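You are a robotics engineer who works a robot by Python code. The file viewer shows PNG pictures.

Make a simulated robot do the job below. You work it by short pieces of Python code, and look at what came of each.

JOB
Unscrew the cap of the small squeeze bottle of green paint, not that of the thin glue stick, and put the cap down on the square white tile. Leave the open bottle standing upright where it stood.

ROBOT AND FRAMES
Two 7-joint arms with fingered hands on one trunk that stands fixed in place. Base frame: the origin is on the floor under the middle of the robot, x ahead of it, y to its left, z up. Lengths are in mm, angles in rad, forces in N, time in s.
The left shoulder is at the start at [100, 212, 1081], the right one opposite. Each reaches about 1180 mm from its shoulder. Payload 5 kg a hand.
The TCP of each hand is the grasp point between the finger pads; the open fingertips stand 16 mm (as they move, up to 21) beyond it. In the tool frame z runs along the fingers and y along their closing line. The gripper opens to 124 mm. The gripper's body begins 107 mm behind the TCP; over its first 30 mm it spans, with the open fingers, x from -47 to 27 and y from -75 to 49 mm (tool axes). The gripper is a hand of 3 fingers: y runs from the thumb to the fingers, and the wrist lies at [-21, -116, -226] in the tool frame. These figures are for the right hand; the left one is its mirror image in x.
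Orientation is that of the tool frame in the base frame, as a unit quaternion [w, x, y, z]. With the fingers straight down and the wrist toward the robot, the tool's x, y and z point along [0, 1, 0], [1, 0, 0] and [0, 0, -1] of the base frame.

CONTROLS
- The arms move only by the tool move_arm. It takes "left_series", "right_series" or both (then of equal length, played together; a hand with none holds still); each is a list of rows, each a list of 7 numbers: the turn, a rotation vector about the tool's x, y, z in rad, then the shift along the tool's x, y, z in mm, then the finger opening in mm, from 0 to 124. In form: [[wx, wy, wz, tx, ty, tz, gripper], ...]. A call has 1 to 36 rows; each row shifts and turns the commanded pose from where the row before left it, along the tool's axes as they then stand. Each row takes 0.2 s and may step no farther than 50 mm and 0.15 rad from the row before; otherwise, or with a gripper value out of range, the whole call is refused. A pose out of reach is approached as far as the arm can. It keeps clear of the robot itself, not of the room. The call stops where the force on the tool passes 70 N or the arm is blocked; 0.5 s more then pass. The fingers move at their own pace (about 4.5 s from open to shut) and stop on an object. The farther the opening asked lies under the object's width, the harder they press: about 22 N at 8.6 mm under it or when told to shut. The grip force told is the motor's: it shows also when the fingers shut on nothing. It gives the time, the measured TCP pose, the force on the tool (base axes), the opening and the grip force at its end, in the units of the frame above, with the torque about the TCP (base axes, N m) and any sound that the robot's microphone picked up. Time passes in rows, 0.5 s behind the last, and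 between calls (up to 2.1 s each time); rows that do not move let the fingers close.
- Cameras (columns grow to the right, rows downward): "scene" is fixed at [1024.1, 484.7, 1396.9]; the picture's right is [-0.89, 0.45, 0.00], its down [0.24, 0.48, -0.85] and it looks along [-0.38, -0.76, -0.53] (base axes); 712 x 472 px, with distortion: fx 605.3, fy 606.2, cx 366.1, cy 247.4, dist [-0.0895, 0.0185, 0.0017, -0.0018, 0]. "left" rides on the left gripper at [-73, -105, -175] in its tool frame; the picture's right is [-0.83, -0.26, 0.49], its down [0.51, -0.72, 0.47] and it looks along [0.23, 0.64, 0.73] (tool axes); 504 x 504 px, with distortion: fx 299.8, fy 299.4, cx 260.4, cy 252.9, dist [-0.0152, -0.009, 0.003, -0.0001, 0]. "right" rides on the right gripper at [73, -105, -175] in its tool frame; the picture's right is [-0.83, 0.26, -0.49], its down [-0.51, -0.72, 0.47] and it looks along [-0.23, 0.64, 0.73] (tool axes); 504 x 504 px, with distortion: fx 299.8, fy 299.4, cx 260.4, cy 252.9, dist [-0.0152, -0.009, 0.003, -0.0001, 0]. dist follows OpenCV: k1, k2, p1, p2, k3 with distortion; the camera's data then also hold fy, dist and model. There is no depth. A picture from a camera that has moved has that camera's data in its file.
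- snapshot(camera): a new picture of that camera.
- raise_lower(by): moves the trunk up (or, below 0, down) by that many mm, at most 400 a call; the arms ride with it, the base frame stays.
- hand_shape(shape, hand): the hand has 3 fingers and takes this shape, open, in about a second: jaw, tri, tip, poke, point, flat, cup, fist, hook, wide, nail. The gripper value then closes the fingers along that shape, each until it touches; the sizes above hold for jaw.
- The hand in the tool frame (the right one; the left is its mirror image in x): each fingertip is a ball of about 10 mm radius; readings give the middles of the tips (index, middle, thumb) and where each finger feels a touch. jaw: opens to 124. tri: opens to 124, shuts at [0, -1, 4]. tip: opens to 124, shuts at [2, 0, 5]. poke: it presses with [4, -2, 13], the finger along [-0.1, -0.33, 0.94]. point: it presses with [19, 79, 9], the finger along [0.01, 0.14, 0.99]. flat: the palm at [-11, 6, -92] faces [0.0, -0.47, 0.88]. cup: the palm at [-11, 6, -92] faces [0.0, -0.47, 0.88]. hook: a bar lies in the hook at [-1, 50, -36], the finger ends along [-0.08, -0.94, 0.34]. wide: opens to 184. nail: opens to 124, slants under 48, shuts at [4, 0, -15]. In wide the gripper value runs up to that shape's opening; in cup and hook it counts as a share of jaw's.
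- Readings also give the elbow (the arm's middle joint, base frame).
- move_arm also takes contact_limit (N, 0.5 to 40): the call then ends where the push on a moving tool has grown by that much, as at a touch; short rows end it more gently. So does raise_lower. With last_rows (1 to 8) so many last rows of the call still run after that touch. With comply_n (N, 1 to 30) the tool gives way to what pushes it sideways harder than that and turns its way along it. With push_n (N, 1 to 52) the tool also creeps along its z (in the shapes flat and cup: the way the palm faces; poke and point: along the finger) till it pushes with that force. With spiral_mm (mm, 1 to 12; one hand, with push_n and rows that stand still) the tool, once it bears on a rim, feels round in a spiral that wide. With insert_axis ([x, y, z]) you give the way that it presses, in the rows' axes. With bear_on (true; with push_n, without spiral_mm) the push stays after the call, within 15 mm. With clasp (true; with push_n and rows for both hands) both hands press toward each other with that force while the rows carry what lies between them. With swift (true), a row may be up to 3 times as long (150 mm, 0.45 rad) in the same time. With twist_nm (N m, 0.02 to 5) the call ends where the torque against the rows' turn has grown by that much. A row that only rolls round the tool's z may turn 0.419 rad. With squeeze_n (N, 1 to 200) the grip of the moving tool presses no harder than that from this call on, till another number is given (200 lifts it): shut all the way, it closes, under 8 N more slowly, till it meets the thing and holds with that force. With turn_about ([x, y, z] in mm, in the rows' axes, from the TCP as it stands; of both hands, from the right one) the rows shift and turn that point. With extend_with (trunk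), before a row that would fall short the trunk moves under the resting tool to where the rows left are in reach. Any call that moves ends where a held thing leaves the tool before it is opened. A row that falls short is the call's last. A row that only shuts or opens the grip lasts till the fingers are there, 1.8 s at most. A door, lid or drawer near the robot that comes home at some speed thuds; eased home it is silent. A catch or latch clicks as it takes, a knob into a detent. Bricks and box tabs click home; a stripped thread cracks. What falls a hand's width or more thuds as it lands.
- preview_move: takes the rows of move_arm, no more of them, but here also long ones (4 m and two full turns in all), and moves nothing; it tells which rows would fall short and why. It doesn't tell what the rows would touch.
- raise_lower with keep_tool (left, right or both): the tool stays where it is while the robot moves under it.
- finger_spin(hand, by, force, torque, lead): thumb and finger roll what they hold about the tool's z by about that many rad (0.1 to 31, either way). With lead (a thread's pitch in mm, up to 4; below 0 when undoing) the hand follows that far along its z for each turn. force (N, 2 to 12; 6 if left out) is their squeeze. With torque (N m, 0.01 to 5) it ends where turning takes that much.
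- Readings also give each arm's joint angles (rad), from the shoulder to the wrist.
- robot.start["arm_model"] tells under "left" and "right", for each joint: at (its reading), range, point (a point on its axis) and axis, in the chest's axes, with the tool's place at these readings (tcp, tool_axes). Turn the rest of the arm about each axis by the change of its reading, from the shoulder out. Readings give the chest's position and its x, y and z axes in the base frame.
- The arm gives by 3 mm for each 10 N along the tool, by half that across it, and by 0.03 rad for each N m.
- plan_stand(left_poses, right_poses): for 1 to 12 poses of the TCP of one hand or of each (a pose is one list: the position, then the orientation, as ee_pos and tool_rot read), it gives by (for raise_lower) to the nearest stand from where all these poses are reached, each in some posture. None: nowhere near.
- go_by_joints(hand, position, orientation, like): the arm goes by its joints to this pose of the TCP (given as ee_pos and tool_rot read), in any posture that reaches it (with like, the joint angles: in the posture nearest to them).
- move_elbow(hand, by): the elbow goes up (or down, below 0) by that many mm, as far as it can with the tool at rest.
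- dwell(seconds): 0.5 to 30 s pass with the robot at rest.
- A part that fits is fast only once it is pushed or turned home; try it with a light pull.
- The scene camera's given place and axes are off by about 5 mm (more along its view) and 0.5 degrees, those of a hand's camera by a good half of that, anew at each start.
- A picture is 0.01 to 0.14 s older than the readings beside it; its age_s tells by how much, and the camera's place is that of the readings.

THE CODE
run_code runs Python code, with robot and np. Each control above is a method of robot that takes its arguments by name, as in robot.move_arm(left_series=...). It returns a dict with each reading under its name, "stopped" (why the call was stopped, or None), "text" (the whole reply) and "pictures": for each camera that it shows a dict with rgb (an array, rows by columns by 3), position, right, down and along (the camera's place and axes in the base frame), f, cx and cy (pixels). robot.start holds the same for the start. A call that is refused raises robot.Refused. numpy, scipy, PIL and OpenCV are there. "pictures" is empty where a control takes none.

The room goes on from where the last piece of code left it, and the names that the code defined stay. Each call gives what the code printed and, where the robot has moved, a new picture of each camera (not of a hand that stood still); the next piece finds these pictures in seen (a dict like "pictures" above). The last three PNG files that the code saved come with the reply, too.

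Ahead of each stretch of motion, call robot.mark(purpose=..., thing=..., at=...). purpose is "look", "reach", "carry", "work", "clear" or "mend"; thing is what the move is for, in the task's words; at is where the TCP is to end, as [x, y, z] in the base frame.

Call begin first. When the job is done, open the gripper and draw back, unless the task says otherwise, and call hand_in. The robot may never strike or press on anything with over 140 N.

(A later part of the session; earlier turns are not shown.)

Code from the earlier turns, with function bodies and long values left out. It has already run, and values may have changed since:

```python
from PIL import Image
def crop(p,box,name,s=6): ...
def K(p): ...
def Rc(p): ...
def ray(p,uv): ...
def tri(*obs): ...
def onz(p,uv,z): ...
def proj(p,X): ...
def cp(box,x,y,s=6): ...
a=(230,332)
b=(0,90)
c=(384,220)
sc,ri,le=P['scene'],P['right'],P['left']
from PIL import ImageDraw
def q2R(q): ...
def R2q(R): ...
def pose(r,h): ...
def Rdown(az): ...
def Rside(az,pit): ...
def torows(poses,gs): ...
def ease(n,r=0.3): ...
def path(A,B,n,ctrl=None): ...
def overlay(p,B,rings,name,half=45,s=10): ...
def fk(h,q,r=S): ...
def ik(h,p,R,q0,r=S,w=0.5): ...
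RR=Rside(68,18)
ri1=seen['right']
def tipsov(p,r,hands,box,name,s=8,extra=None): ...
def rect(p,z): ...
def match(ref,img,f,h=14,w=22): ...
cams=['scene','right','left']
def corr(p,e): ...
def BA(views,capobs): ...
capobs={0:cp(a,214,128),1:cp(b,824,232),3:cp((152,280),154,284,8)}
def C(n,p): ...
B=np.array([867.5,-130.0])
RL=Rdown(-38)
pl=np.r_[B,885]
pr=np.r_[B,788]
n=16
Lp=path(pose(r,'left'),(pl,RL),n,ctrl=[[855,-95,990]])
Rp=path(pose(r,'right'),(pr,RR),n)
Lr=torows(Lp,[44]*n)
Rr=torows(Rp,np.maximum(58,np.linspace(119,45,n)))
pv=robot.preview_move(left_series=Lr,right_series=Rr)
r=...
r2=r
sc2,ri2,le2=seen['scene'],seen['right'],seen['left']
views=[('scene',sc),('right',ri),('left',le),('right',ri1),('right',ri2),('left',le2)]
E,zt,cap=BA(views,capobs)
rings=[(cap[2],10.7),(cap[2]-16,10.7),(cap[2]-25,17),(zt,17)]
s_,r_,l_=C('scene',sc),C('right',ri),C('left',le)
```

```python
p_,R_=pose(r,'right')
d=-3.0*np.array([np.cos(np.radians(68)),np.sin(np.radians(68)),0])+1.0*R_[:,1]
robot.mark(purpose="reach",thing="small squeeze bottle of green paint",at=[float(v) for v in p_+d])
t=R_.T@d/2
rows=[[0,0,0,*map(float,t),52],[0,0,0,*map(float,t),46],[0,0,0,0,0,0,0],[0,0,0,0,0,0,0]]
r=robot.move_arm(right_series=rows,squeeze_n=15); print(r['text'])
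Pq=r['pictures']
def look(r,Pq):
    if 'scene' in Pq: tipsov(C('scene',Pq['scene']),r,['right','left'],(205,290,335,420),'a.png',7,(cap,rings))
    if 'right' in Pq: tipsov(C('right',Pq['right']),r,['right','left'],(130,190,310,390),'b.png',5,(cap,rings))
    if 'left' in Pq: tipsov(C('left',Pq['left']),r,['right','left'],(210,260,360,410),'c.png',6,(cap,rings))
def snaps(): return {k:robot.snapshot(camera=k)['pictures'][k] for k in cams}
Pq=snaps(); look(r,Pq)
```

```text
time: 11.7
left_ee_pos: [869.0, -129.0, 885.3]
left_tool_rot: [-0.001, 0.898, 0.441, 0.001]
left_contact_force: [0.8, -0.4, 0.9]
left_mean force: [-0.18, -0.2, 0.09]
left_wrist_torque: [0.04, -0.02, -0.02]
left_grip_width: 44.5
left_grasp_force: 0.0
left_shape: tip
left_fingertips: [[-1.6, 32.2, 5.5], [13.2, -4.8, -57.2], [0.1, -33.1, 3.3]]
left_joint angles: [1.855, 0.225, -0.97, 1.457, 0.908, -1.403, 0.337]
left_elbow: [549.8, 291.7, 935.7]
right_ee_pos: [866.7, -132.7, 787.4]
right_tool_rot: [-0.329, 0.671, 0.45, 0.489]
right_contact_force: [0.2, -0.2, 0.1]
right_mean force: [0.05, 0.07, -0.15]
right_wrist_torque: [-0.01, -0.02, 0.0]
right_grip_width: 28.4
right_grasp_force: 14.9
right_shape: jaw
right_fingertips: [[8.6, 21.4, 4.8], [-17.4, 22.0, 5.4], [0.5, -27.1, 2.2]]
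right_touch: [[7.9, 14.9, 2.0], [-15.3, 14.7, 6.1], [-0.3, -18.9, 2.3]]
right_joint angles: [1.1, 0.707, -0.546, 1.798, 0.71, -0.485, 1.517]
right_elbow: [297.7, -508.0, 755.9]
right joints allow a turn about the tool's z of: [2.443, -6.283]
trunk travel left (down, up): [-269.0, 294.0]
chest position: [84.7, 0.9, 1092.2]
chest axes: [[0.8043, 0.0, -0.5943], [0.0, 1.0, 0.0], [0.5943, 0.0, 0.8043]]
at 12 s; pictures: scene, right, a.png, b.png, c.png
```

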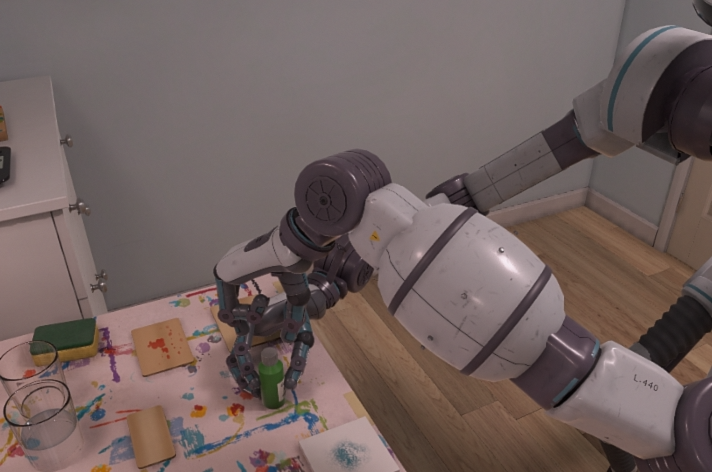

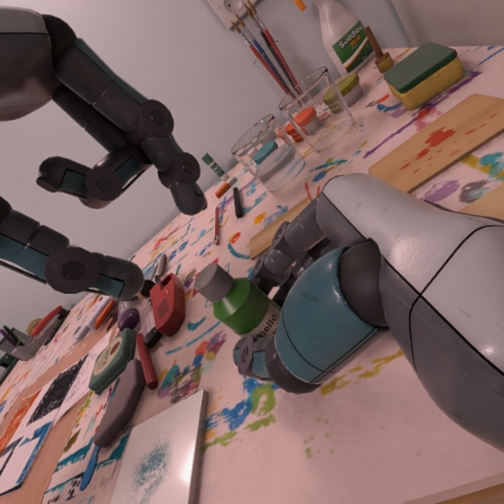

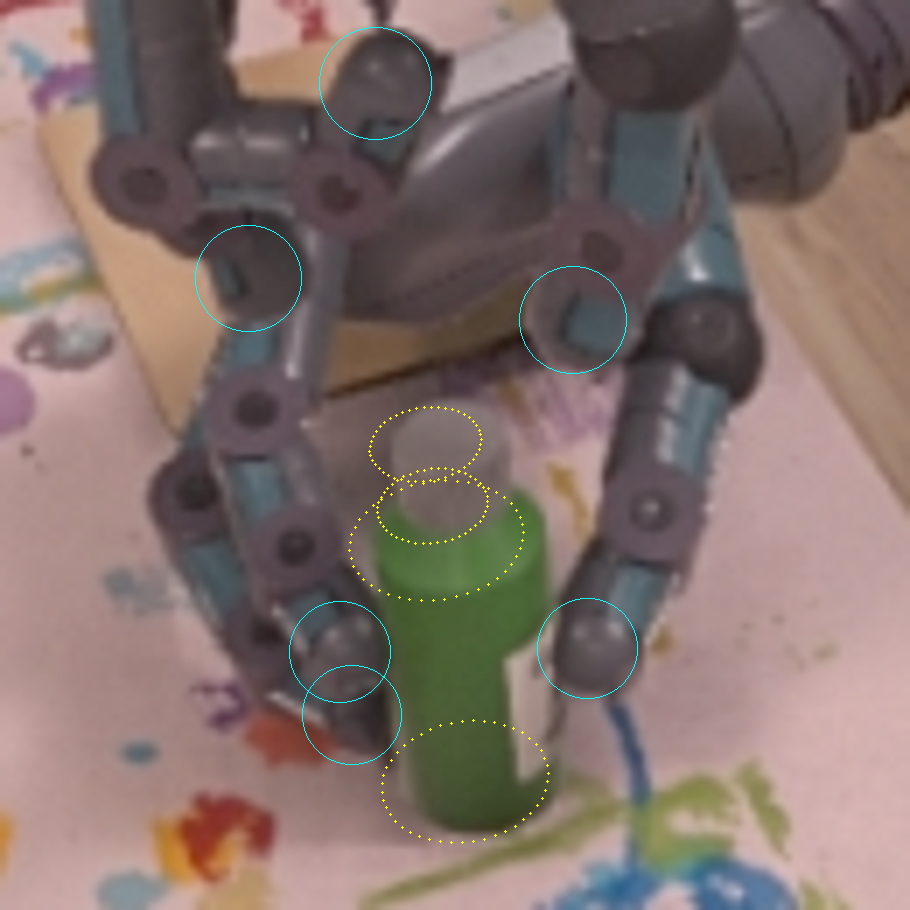

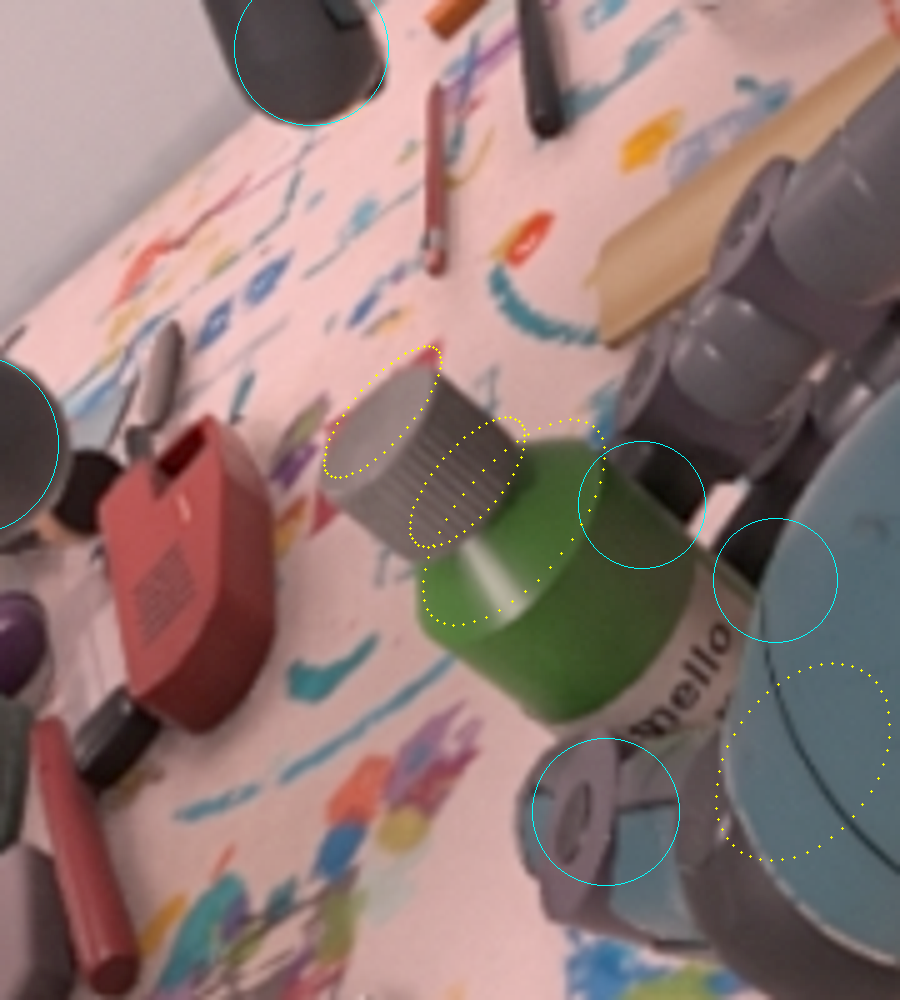

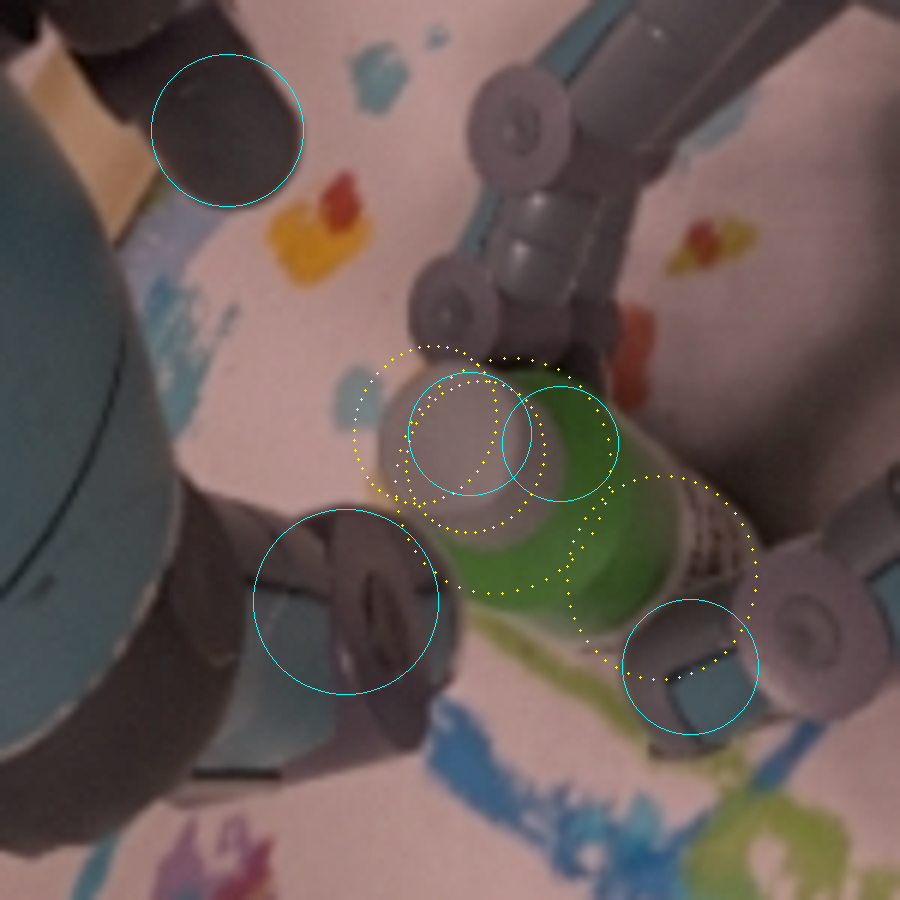

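```python
r3=r;P3=Pq
cap0=cap.copy()
cap,e=tri((C('scene',Pq['scene']),cp((205,290),449,438,7)),(C('right',Pq['right']),cp((130,190),382,430,5)),(C('left',Pq['left']),cp((210,260),450,441,6)))
print(cap,e)
rings=[(cap[2],10.7),(cap[2]-16,10.7),(cap[2]-25,17),(zt,17)]
look(r,Pq)
p_,R_=pose(r,'right'); print([p_+R_@np.array(t) for t in r['right_touch']])
```

```text
[ 863.478 -130.506  843.353] [0.2, 0.5, 0.4]
[array([ 882.134, -134.349,  794.291]), array([ 880.715, -137.204,  770.947]), array([ 850.   , -123.602,  786.439])]
at 12 s; pictures: a.png, b.png, c.png
```

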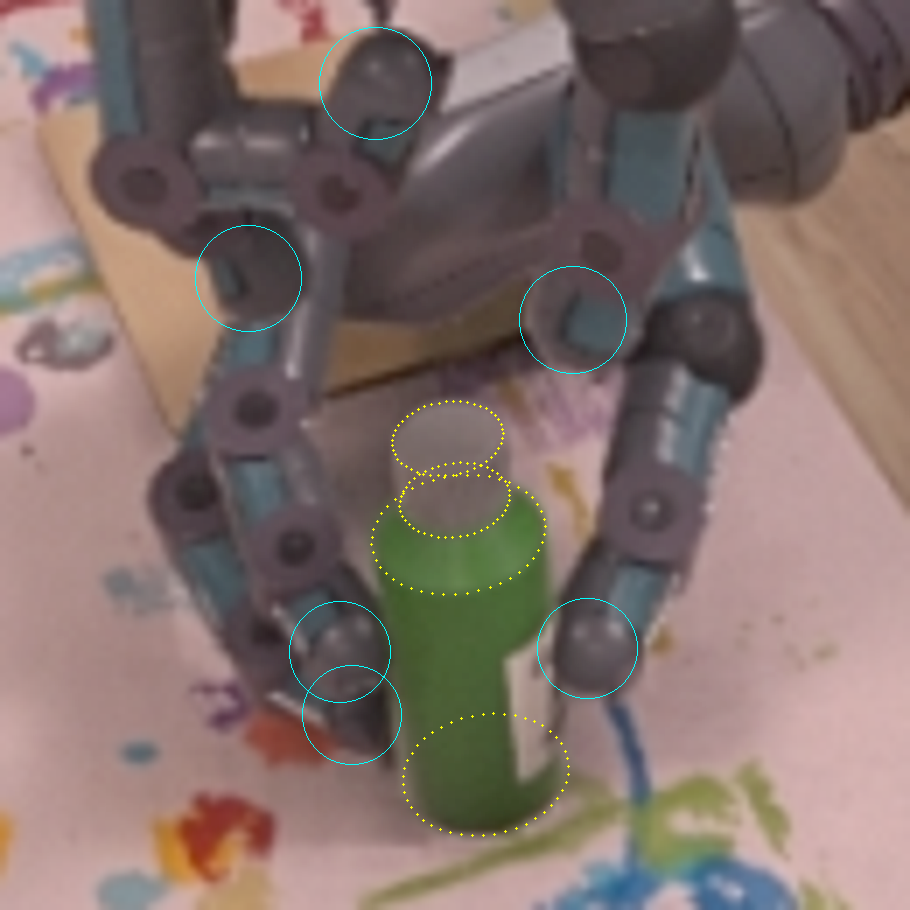

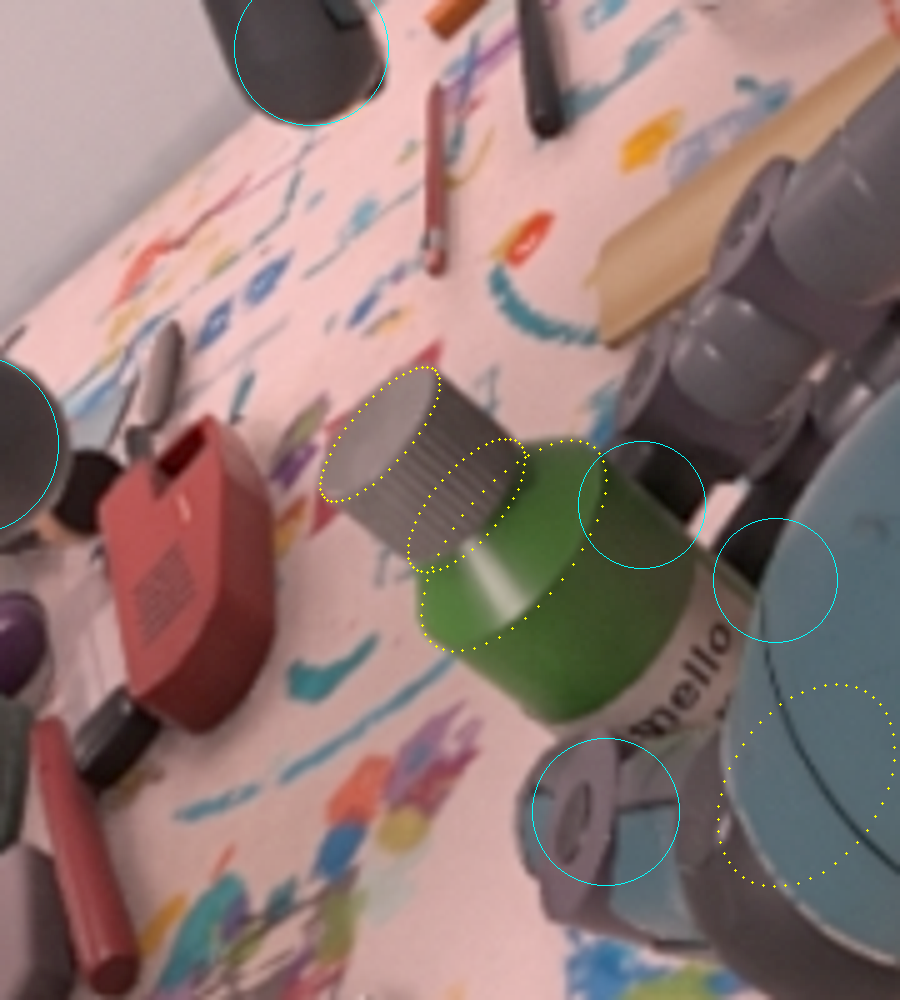

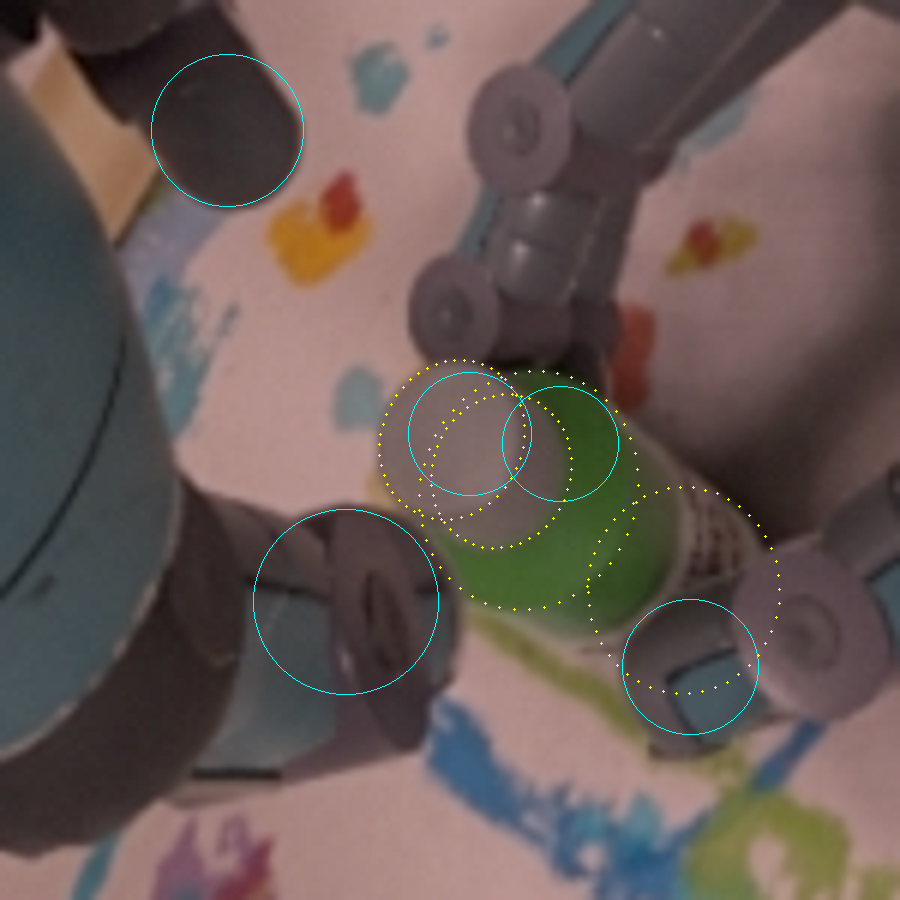

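```python
pl=np.array([864.0,-130.2,841.0])-RL@np.array([-1,-0.7,0])
robot.mark(purpose="reach",thing="cap of the green paint bottle",at=[float(v) for v in pl])
n=7
p_,R_=pose(r,'left')
r=robot.move_arm(left_series=torows(path((p_-[0.4,0.3,0],R_),(pl,R_),n),[32]*n)); print(pl,r['text'])
Pq=snaps(); look(r,Pq)
```

```text
[ 865.167 -129.843  841.   ] time: 13.4
left_ee_pos: [863.1, -128.7, 840.1]
left_tool_rot: [-0.001, 0.898, 0.441, 0.001]
left_contact_force: [0.7, -0.2, 0.3]
left_wrist_torque: [0.01, 0.0, -0.04]
left_grip_width: 32.0
left_grasp_force: 0.1
left_shape: tip
left_fingertips: [[-1.9, 25.5, 5.2], [13.6, -3.7, -55.6], [-0.1, -27.4, 2.8]]
left_joint angles: [1.798, 0.234, -0.988, 1.471, 0.867, -1.361, 0.339]
left_elbow: [542.9, 292.5, 912.1]
right_ee_pos: [866.8, -132.7, 787.5]
right_tool_rot: [-0.329, 0.671, 0.45, 0.489]
right_contact_force: [-1.1, -0.1, 0.3]
right_wrist_torque: [-0.01, -0.02, -0.05]
right_grip_width: 28.0
right_grasp_force: 14.6
right_shape: jaw
right_fingertips: [[8.6, 21.4, 4.8], [-17.4, 22.0, 5.4], [0.5, -27.1, 2.2]]
right_touch: [[8.0, 15.3, 2.1], [-15.1, 14.8, 5.5], [-0.5, -19.4, 1.8]]
right_joint angles: [1.101, 0.707, -0.546, 1.798, 0.71, -0.485, 1.515]
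right_elbow: [297.7, -508.0, 755.9]
left joints allow a turn about the tool's z of: [1.92, -2.618]
trunk travel left (down, up): [-269.0, 294.0]
chest position: [84.8, 1.0, 1092.2]
chest axes: [[0.8042, -0.0001, -0.5943], [0.0, 1.0, -0.0001], [0.5943, 0.0001, 0.8042]]
at 13 s; pictures: scene, left, a.png, b.png, c.png
```

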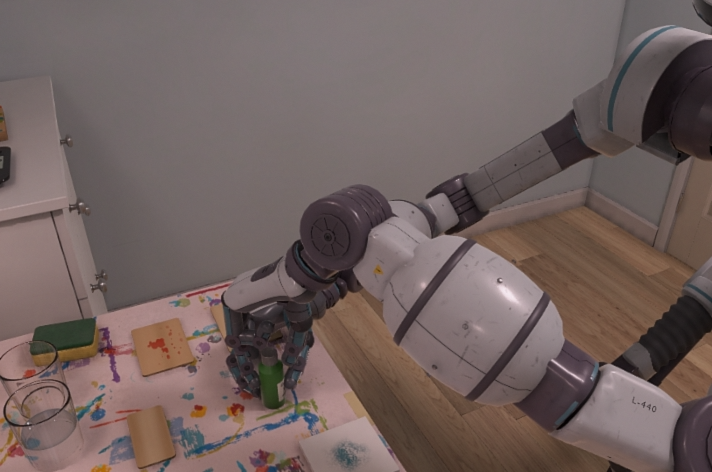

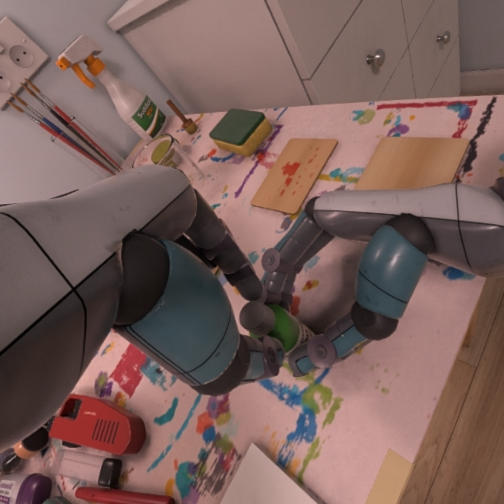

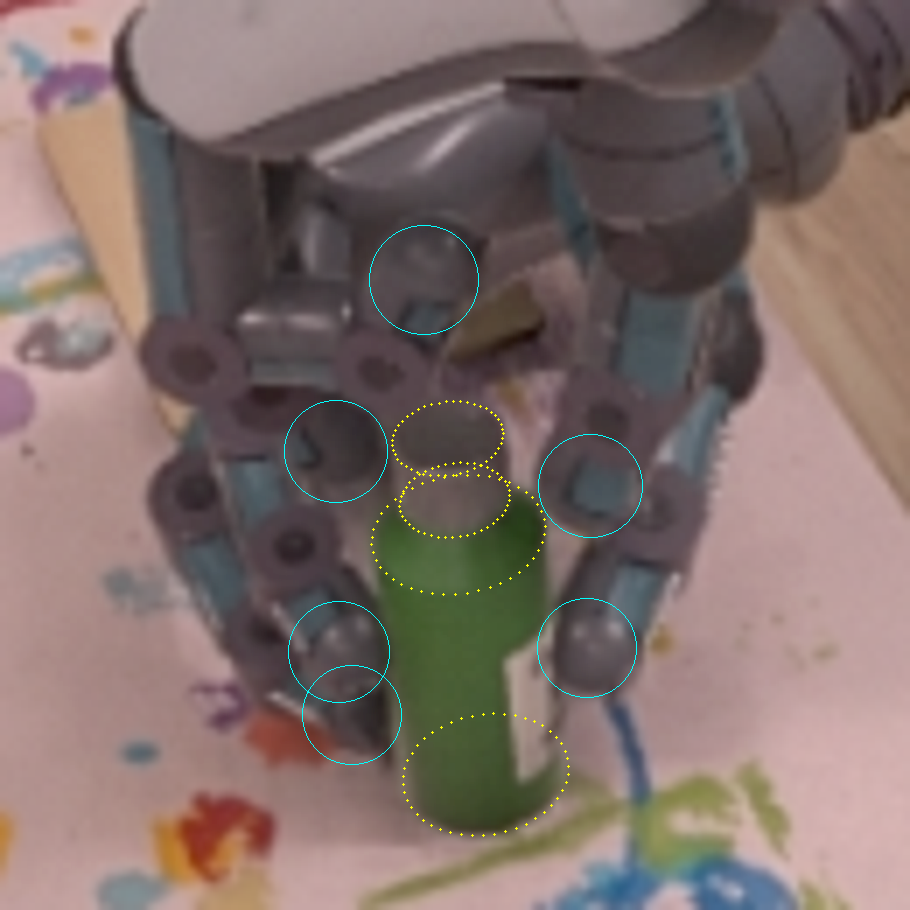

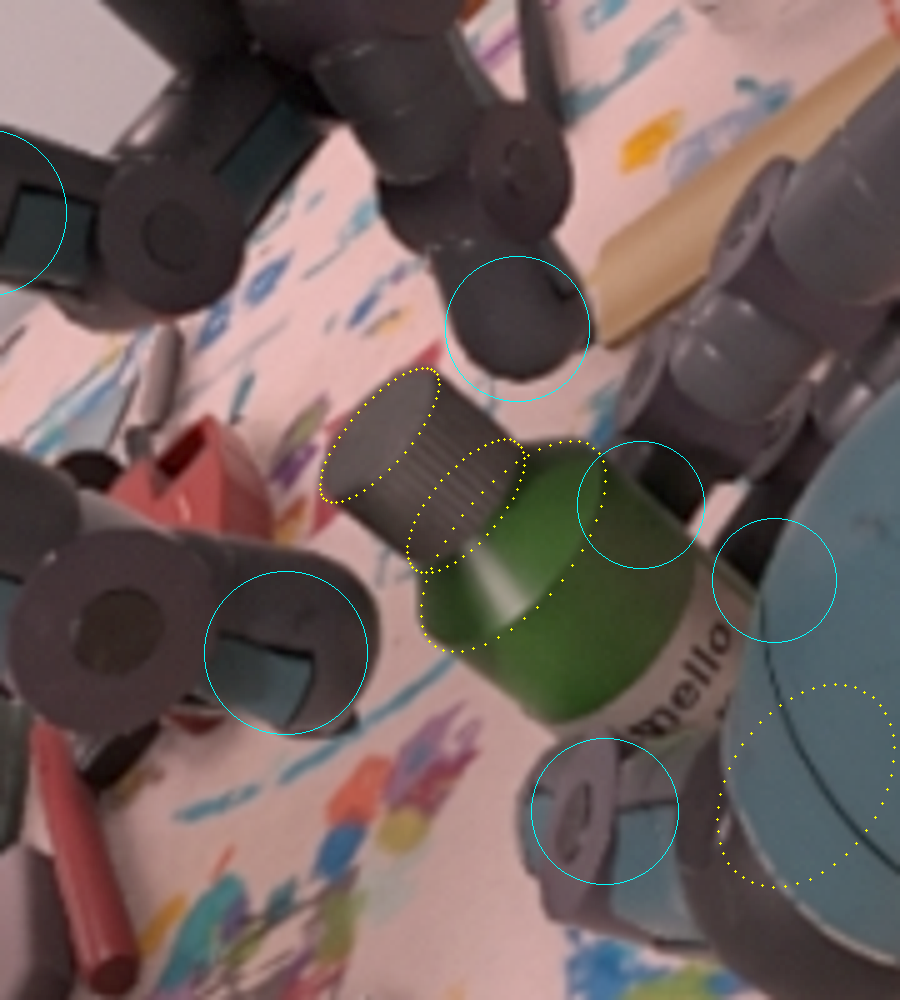

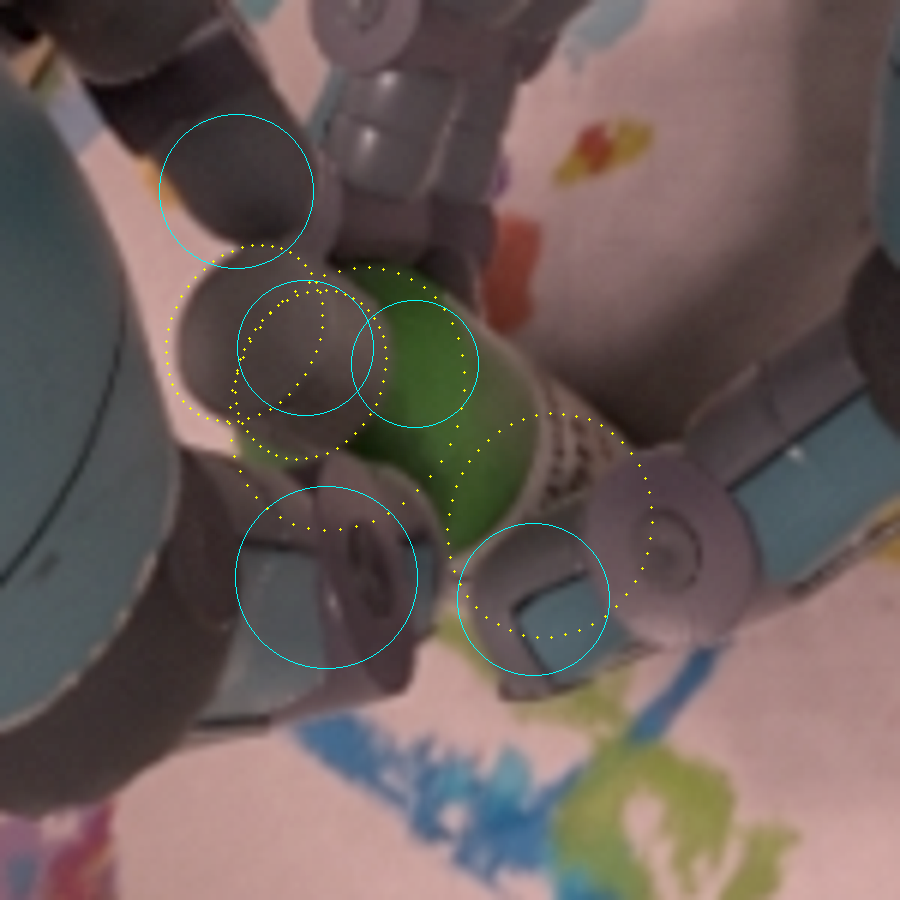

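```python
robot.mark(purpose="work",thing="cap of the green paint bottle",at=[float(v) for v in pl])
r=robot.move_arm(left_series=[[0,0,0,0,1.1,-0.2,28],[0,0,0,0,1.0,-0.2,25]])
print(r['left_ee_pos'],r['left_contact_force'],r['left_fingertips'])
r=robot.finger_spin(hand='left',by=-12.0,force=10,lead=-3.0); print(r['text'])
Pq=snaps(); look(r,Pq)
```

```text
[866.5, -130.8, 841.0] [-0.6, 0.8, 0.0] [[-1.8, 18.3, 4.5], [12.5, -4.2, -59.7], [-0.4, -21.5, 2.8]]
time: 30.7
left_ee_pos: [858.4, -124.7, 845.9]
left_tool_rot: [0.007, 0.362, 0.932, 0.004]
left_contact_force: [-2.2, 2.6, 1.2]
left_wrist_torque: [0.01, 0.04, -0.04]
left_grip_width: 7.8
left_grasp_force: 3.2
left_shape: tip
left_fingertips: [[-3.5, 16.2, 5.1], [13.4, -4.2, -57.4], [2.1, -10.0, 3.0]]
left_touch: [-, -, [-6.8, -9.8, 4.9]]
left_joint angles: [2.021, 0.044, -1.319, 1.293, 0.681, -1.983, 1.843]
left_elbow: [572.1, 199.1, 1004.8]
right_ee_pos: [866.6, -134.2, 790.2]
right_tool_rot: [-0.33, 0.671, 0.449, 0.489]
right_contact_force: [2.7, -1.6, 3.3]
right_wrist_torque: [0.07, 0.14, 0.01]
right_grip_width: 25.8
right_grasp_force: 15.1
right_shape: jaw
right_fingertips: [[9.0, 22.1, 4.2], [-14.9, 22.0, 4.5], [-0.1, -26.0, 3.7]]
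right_touch: [[8.2, 14.2, 2.6], [-14.3, 13.6, 5.9], [-1.1, -18.3, 3.5]]
right_joint angles: [1.1, 0.709, -0.545, 1.796, 0.717, -0.485, 1.515]
right_elbow: [295.1, -509.1, 759.6]
trunk travel left (down, up): [-269.0, 294.0]
chest position: [82.8, 0.1, 1091.4]
chest axes: [[0.8049, 0.0, -0.5934], [0.0, 1.0, -0.0001], [0.5934, 0.0001, 0.8049]]
fingers rolled: -2.531
strokes: 3
stopped: it has come off its thread and is still held
at 31 s; pictures: scene, left, a.png, b.png, c.png
```

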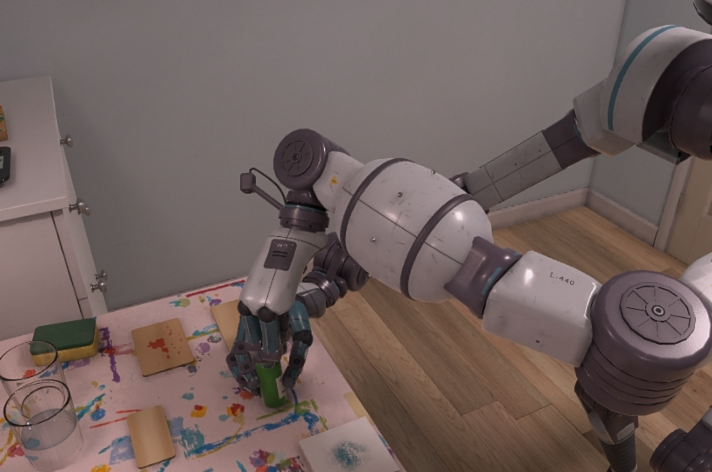

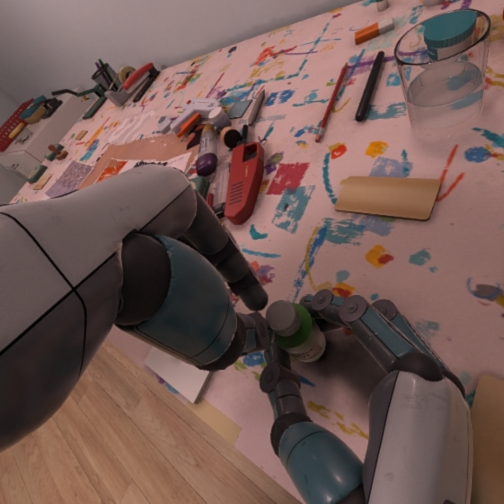

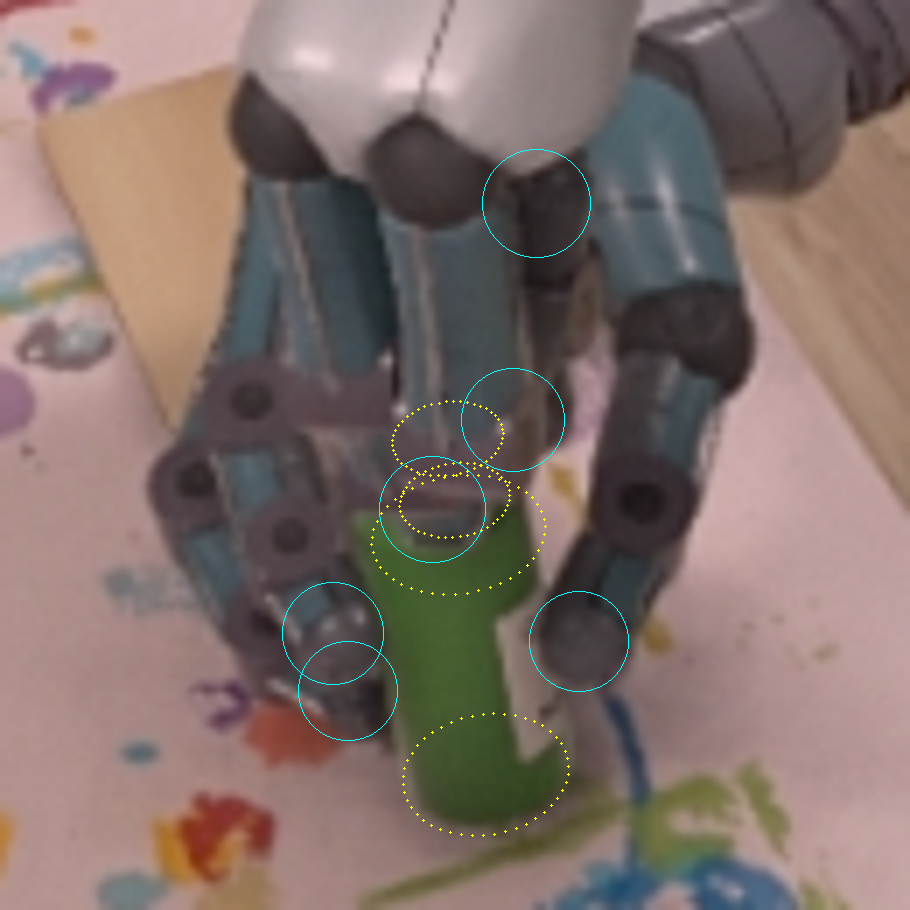

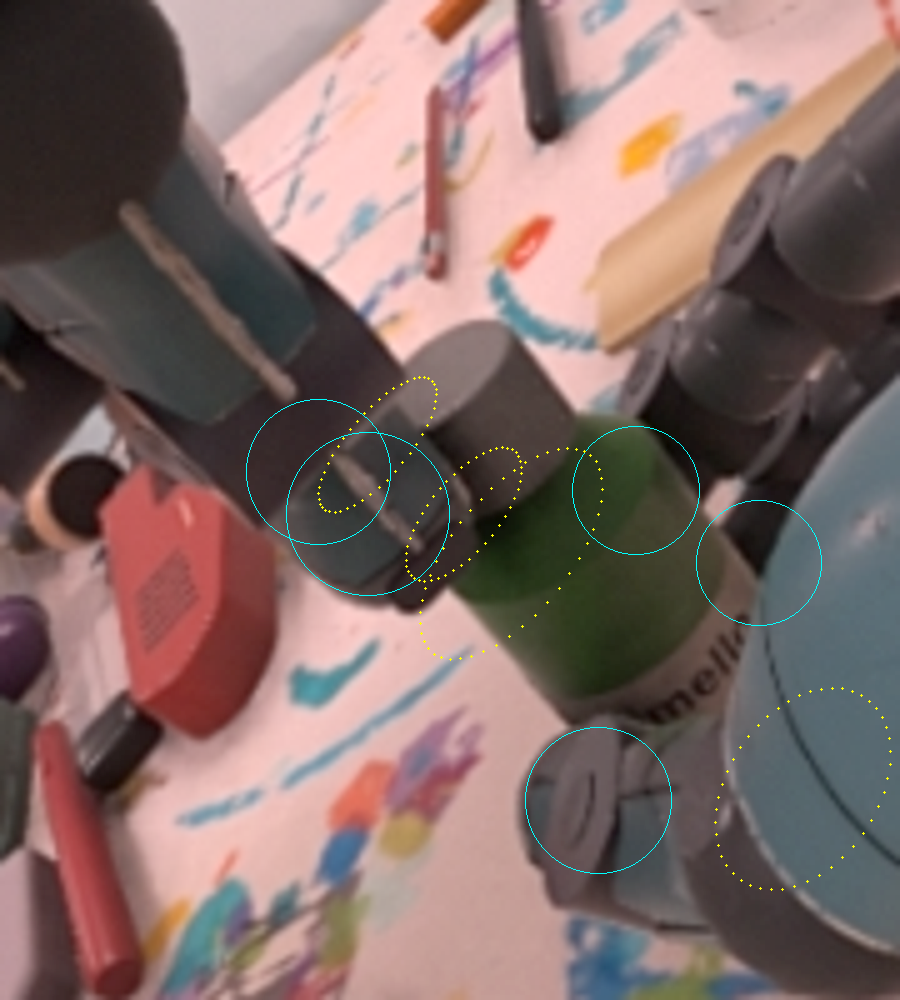

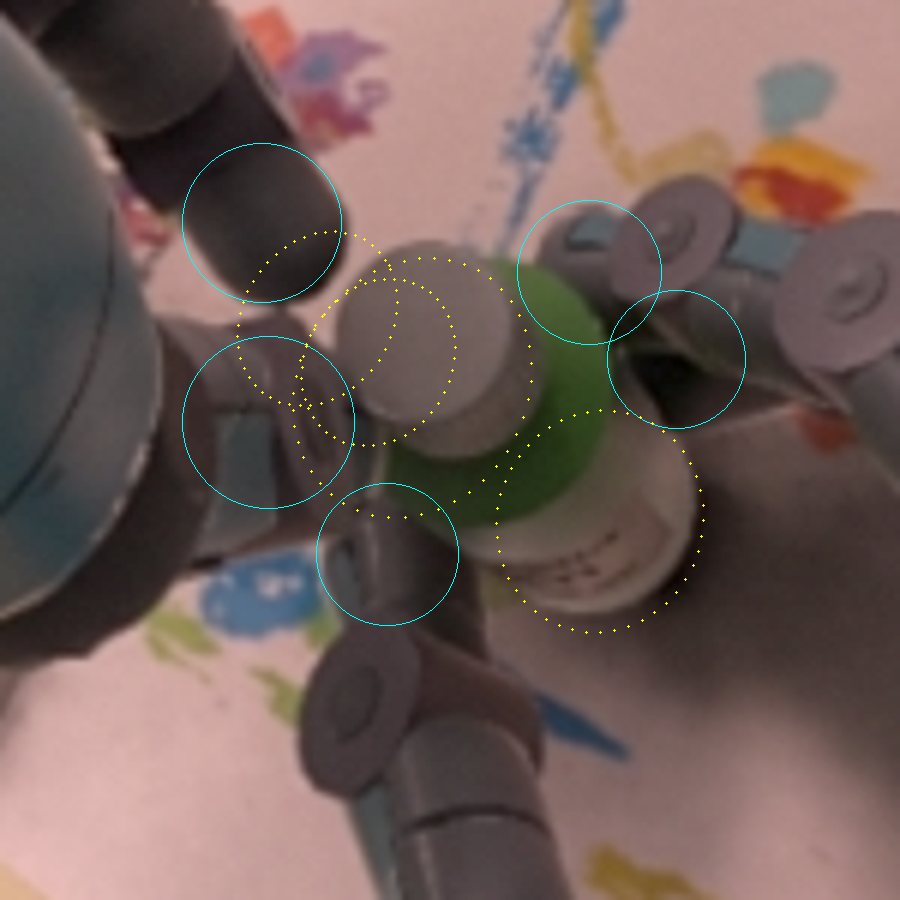

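```python
r4=r;P4=Pq
def bright(p,box,name,s=8,g=0.7):
    im=Image.fromarray(np.asarray(p['rgb']).astype(np.uint8)).crop(box); im=im.resize((im.width*s,im.height*s),Image.BICUBIC)
    im=im.point(lambda v:min(255,int(255*(v/200)**g))); 
    if name: im.save(name)
    return im
def ov(p,box,name,top,ax,s=8,rg=((0,10.5),(16,10.5),(25,16.7),(92,16.7))):
    im=bright(p,box,None,s); d=ImageDraw.Draw(im); t=np.linspace(0,2*np.pi,48)
    u=np.cross(ax,[0,1,0]);u/=np.linalg.norm(u);v=np.cross(ax,u)
    for h,rr in rg:
        uv=(proj(p,top-h*ax+rr*(np.outer(np.cos(t),u)+np.outer(np.sin(t),v)))+.5-box[:2])*s
        for q in uv: d.ellipse([q[0]-1,q[1]-1,q[0]+1,q[1]+1],fill=(255,255,0))
    im.save(name)
top,e=tri((C('right',Pq['right']),cp((130,190),452,378,5)),(C('left',Pq['left']),cp((210,260),424,333,6))); print(top,e)
p_,R_=pose(r,'right'); T=[p_+R_@np.array(t) for t in r['right_touch']]; print(T)
base=np.array([863.5,-129.5,754.]); ax=(top-base)/np.linalg.norm(top-base); print(ax,np.linalg.norm(top-base))
def ov3(Pq,top,ax):
    ov(C('scene',Pq['scene']),(225,325,320,420),'a.png',top,ax,9)
    ov(C('right',Pq['right']),(180,235,300,355),'b.png',top,ax,8)
    ov(C('left',Pq['left']),(225,275,345,395),'c.png',top,ax,8)
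ov3(Pq,top,ax)
```

```text
[ 866.445 -143.988  842.865] [0.6, 0.6]
[array([ 881.648, -134.992,  797.169]), array([ 879.616, -138.151,  774.733]), array([ 850.794, -124.486,  788.157])]
[ 0.033 -0.161  0.986] 90.08650835294297
at 31 s; pictures: a.png, b.png, c.png
```

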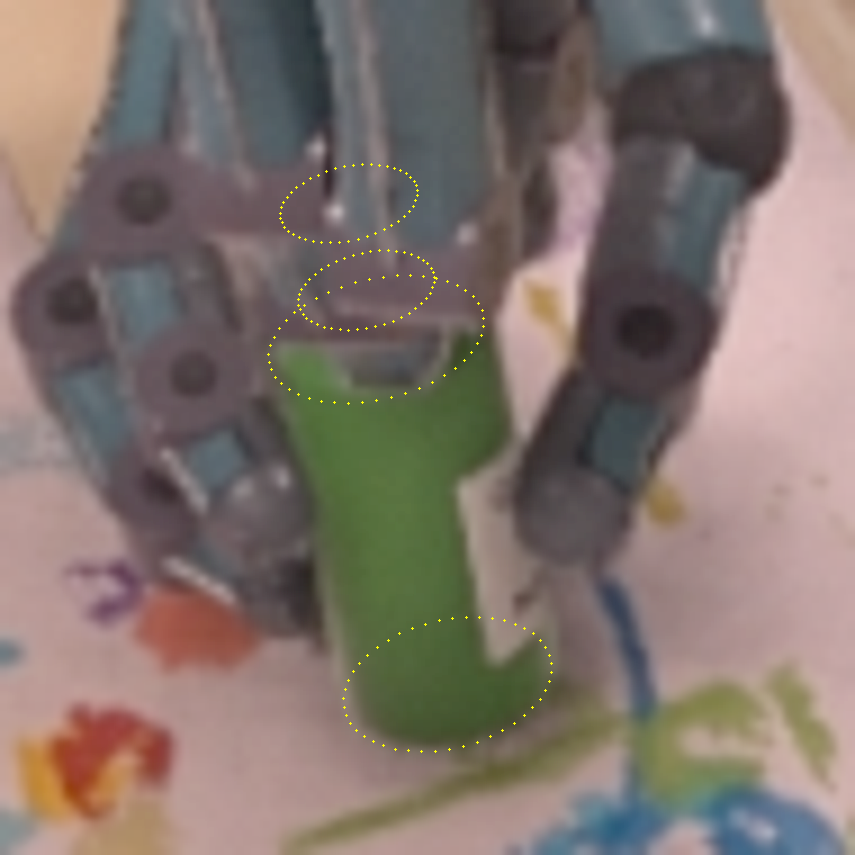

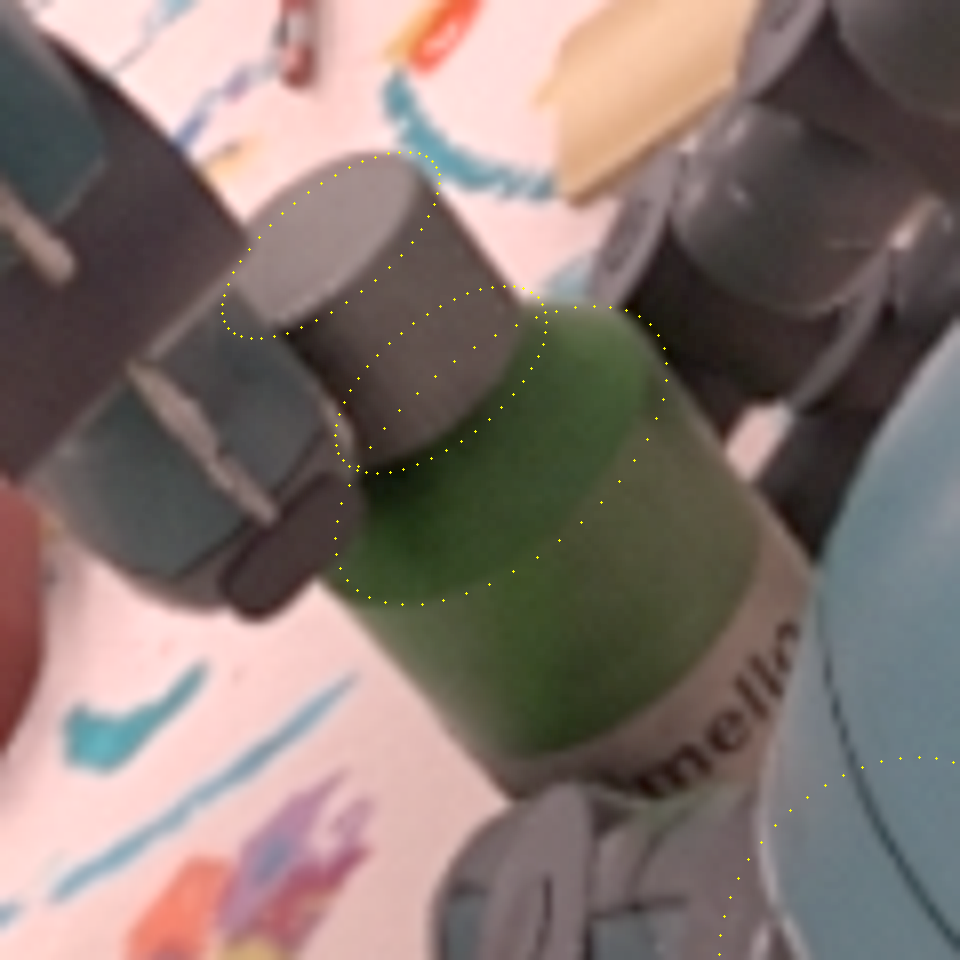

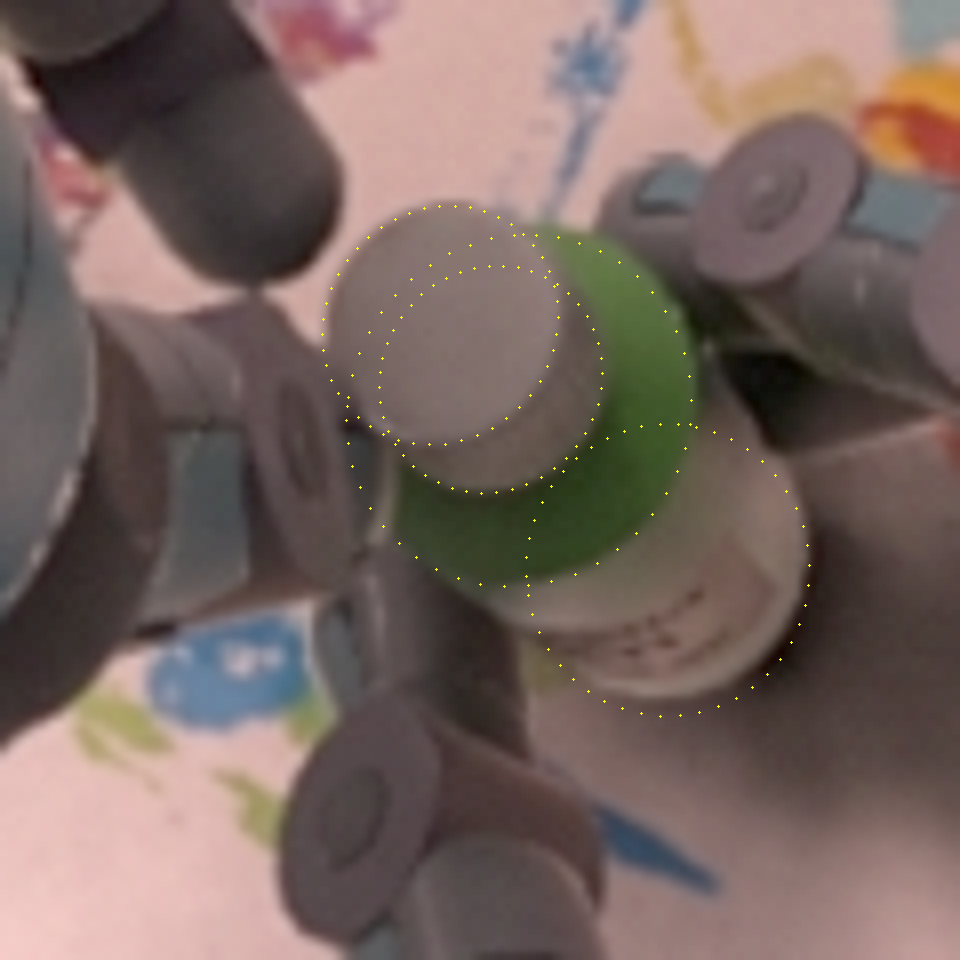

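```python
p_,R_=pose(r,'left')
def azof(R): return np.degrees(np.arctan2(R[1,1],R[0,1]))
az0=azof(R_); print(az0)
az1=-115
tgt=np.array([864,-128,885.])
poses=[(p_,R_)]
poses.append((p_+R_@[3,0,-2],R_)); poses.append((p_+R_@[6,0,-9],R_))
p2=p_+R_@[6,0,-20]; poses.append((p2,Rdown(az0-3)))
n=21
for u in ease(n,0.08)[1:]:
    poses.append((p2+(tgt-p2)*min(1,1-(1-u)**4),Rdown(az0-3+(az1-az0+3)*u)))
rows=torows(poses,[12,20]+[124]*40)
print(np.abs(np.array(rows)).max(0))
pv=robot.preview_move(left_series=rows); print(pv['text'])
q=np.array(r['left_joint angles'])
for az in range(45,-150,-15):
    q,e=ik('left',np.array([864,-130,841.]),Rdown(az),q,r); print(az,q,round(e,1),fk('left',q,r)[2][3])
```

```text
47.550108342666
[  0.013   0.01    0.144   3.      0.826  11.    124.   ]
every row is in reach
left fingertips at the last pose, as now bent (base frame): [[855.0, -142.0, 880.0], [878.0, -131.0, 942.0], [871.0, -121.0, 882.0]]
45 [ 2.023  0.039 -1.325  1.271  0.685 -1.947  1.796] 0.0 [ 571.839  195.508 1000.896]
30 [ 2.026  0.11  -1.343  1.374  0.697 -1.809  1.612] 0.0 [ 571.92   229.707 1001.73 ]
15 [ 2.026  0.177 -1.349  1.449  0.722 -1.657  1.414] 0.0 [ 569.628  261.608 1001.7  ]
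0 [ 2.021  0.236 -1.344  1.494  0.772 -1.499  1.192] 0.0 [ 565.616  289.58  1000.464]
-15 [ 2.014  0.282 -1.33   1.507  0.857 -1.347  0.937] 0.0 [561.002 311.655 998.18 ]
-30 [ 2.003  0.312 -1.307  1.488  0.984 -1.221  0.641] 0.0 [557.115 325.746 994.777]
-45 [ 1.988  0.32  -1.272  1.437  1.149 -1.145  0.299] 0.0 [555.05  329.831 989.394]
-60 [ 1.97   0.303 -1.222  1.357  1.329 -1.141 -0.069] 0.0 [555.421 322.579 982.345]
-75 [ 1.958  0.263 -1.17   1.249  1.49  -1.208 -0.43 ] 0.0 [558.396 304.464 977.53 ]
-90 [ 1.961  0.205 -1.13   1.117  1.616 -1.325 -0.762] 0.0 [563.417 277.274 979.215]
-105 [ 1.982  0.131 -1.108  0.961  1.703 -1.472 -1.069] 0.0 [568.993 242.333 988.956]
-120 [ 2.02   0.041 -1.108  0.778  1.751 -1.632 -1.365] 0.0 [ 572.858  199.471 1006.514]
-135 [ 2.074 -0.072 -1.128  0.549  1.76  -1.794 -1.679] 0.0 [ 571.562  145.069 1032.055]
at 31 s; pictures: scene
```

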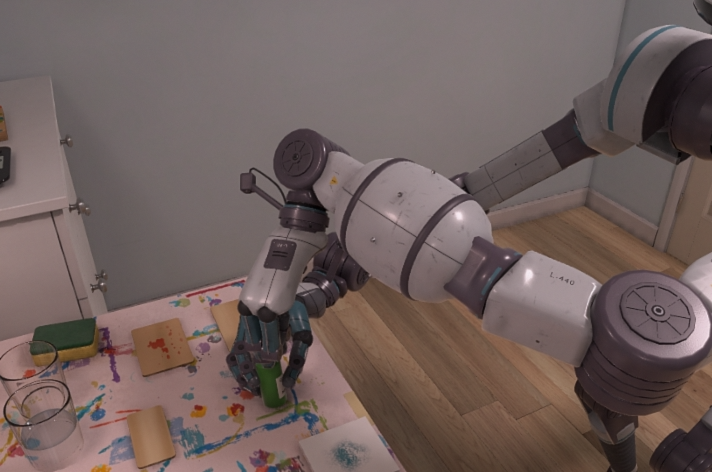

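```python
tgt=np.array([862,-126,888.])
robot.mark(purpose="mend",thing="cap of the green paint bottle",at=[float(v) for v in tgt])
poses=[(p_,R_),(p_+R_@[3,0,-2],R_),(p_+R_@[6,0,-9],R_),(p_+R_@[6,0,-21],Rdown(az0-2)),(p_+R_@[3,0,-34],Rdown(az0-6)),(tgt,Rdown(az0-10))]
r=robot.move_arm(left_series=torows(poses,[14,20,30,40,50])); print(r['stopped'],r['left_ee_pos'],r['left_contact_force'])
r=robot.hand_shape(shape='tri',hand='left'); print(r['left_fingertips'],r['left_contact_force'])
az1=-100;n=19
poses=[(tgt,Rdown(az0-10+(az1-az0+10)*u)) for u in ease(n,0.2)]
rows=torows(poses,[46]*n)
rows=[[0,0,x[2],0,0,0,x[6]] for x in rows]
r=robot.move_arm(left_series=rows); print(r['text'])
Pq=snaps(); ov3(Pq,top,ax)
```

```text
None [863.0, -125.3, 890.3] [-0.5, 0.3, 0.1]
[[-11.8, 70.9, 4.0], [13.8, 64.0, 5.8], [0.3, -71.4, 3.1]] [0.4, 0.7, 0.4]
time: 37.5
left_ee_pos: [862.7, -126.6, 888.5]
left_tool_rot: [0.001, 0.996, -0.087, -0.001]
left_contact_force: [0.7, 0.8, 0.5]
left_wrist_torque: [-0.02, 0.01, 0.02]
left_grip_width: 45.5
left_grasp_force: 0.1
left_shape: tri
left_fingertips: [[-11.8, 32.5, 4.8], [13.0, 33.1, 5.2], [0.2, -34.1, 4.6]]
left_joint angles: [2.079, 0.187, -1.22, 1.028, 1.813, -1.396, -0.946]
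left_elbow: [574.2, 266.3, 1031.9]
right_ee_pos: [865.9, -134.4, 789.3]
right_tool_rot: [-0.327, 0.671, 0.45, 0.49]
right_contact_force: [0.2, 0.2, 3.1]
right_wrist_torque: [-0.05, 0.0, 0.02]
right_grip_width: 25.3
right_grasp_force: 15.4
right_shape: jaw
right_fingertips: [[9.4, 20.3, 4.5], [-14.2, 20.5, 4.0], [-1.1, -26.7, 4.0]]
right_touch: [[7.0, 14.3, 1.9], [-13.7, 13.2, 5.6], [-1.1, -19.2, 2.4]]
right_joint angles: [1.098, 0.705, -0.543, 1.798, 0.71, -0.485, 1.513]
right_elbow: [295.4, -505.3, 757.5]
left joints allow a turn about the tool's z of: [0.873, -3.665]
trunk travel left (down, up): [-269.0, 294.0]
chest position: [83.1, 0.1, 1091.0]
chest axes: [[0.8046, -0.0001, -0.5938], [0.0, 1.0, -0.0001], [0.5938, 0.0001, 0.8046]]
at 38 s; pictures: scene, left, a.png, b.png, c.png
```

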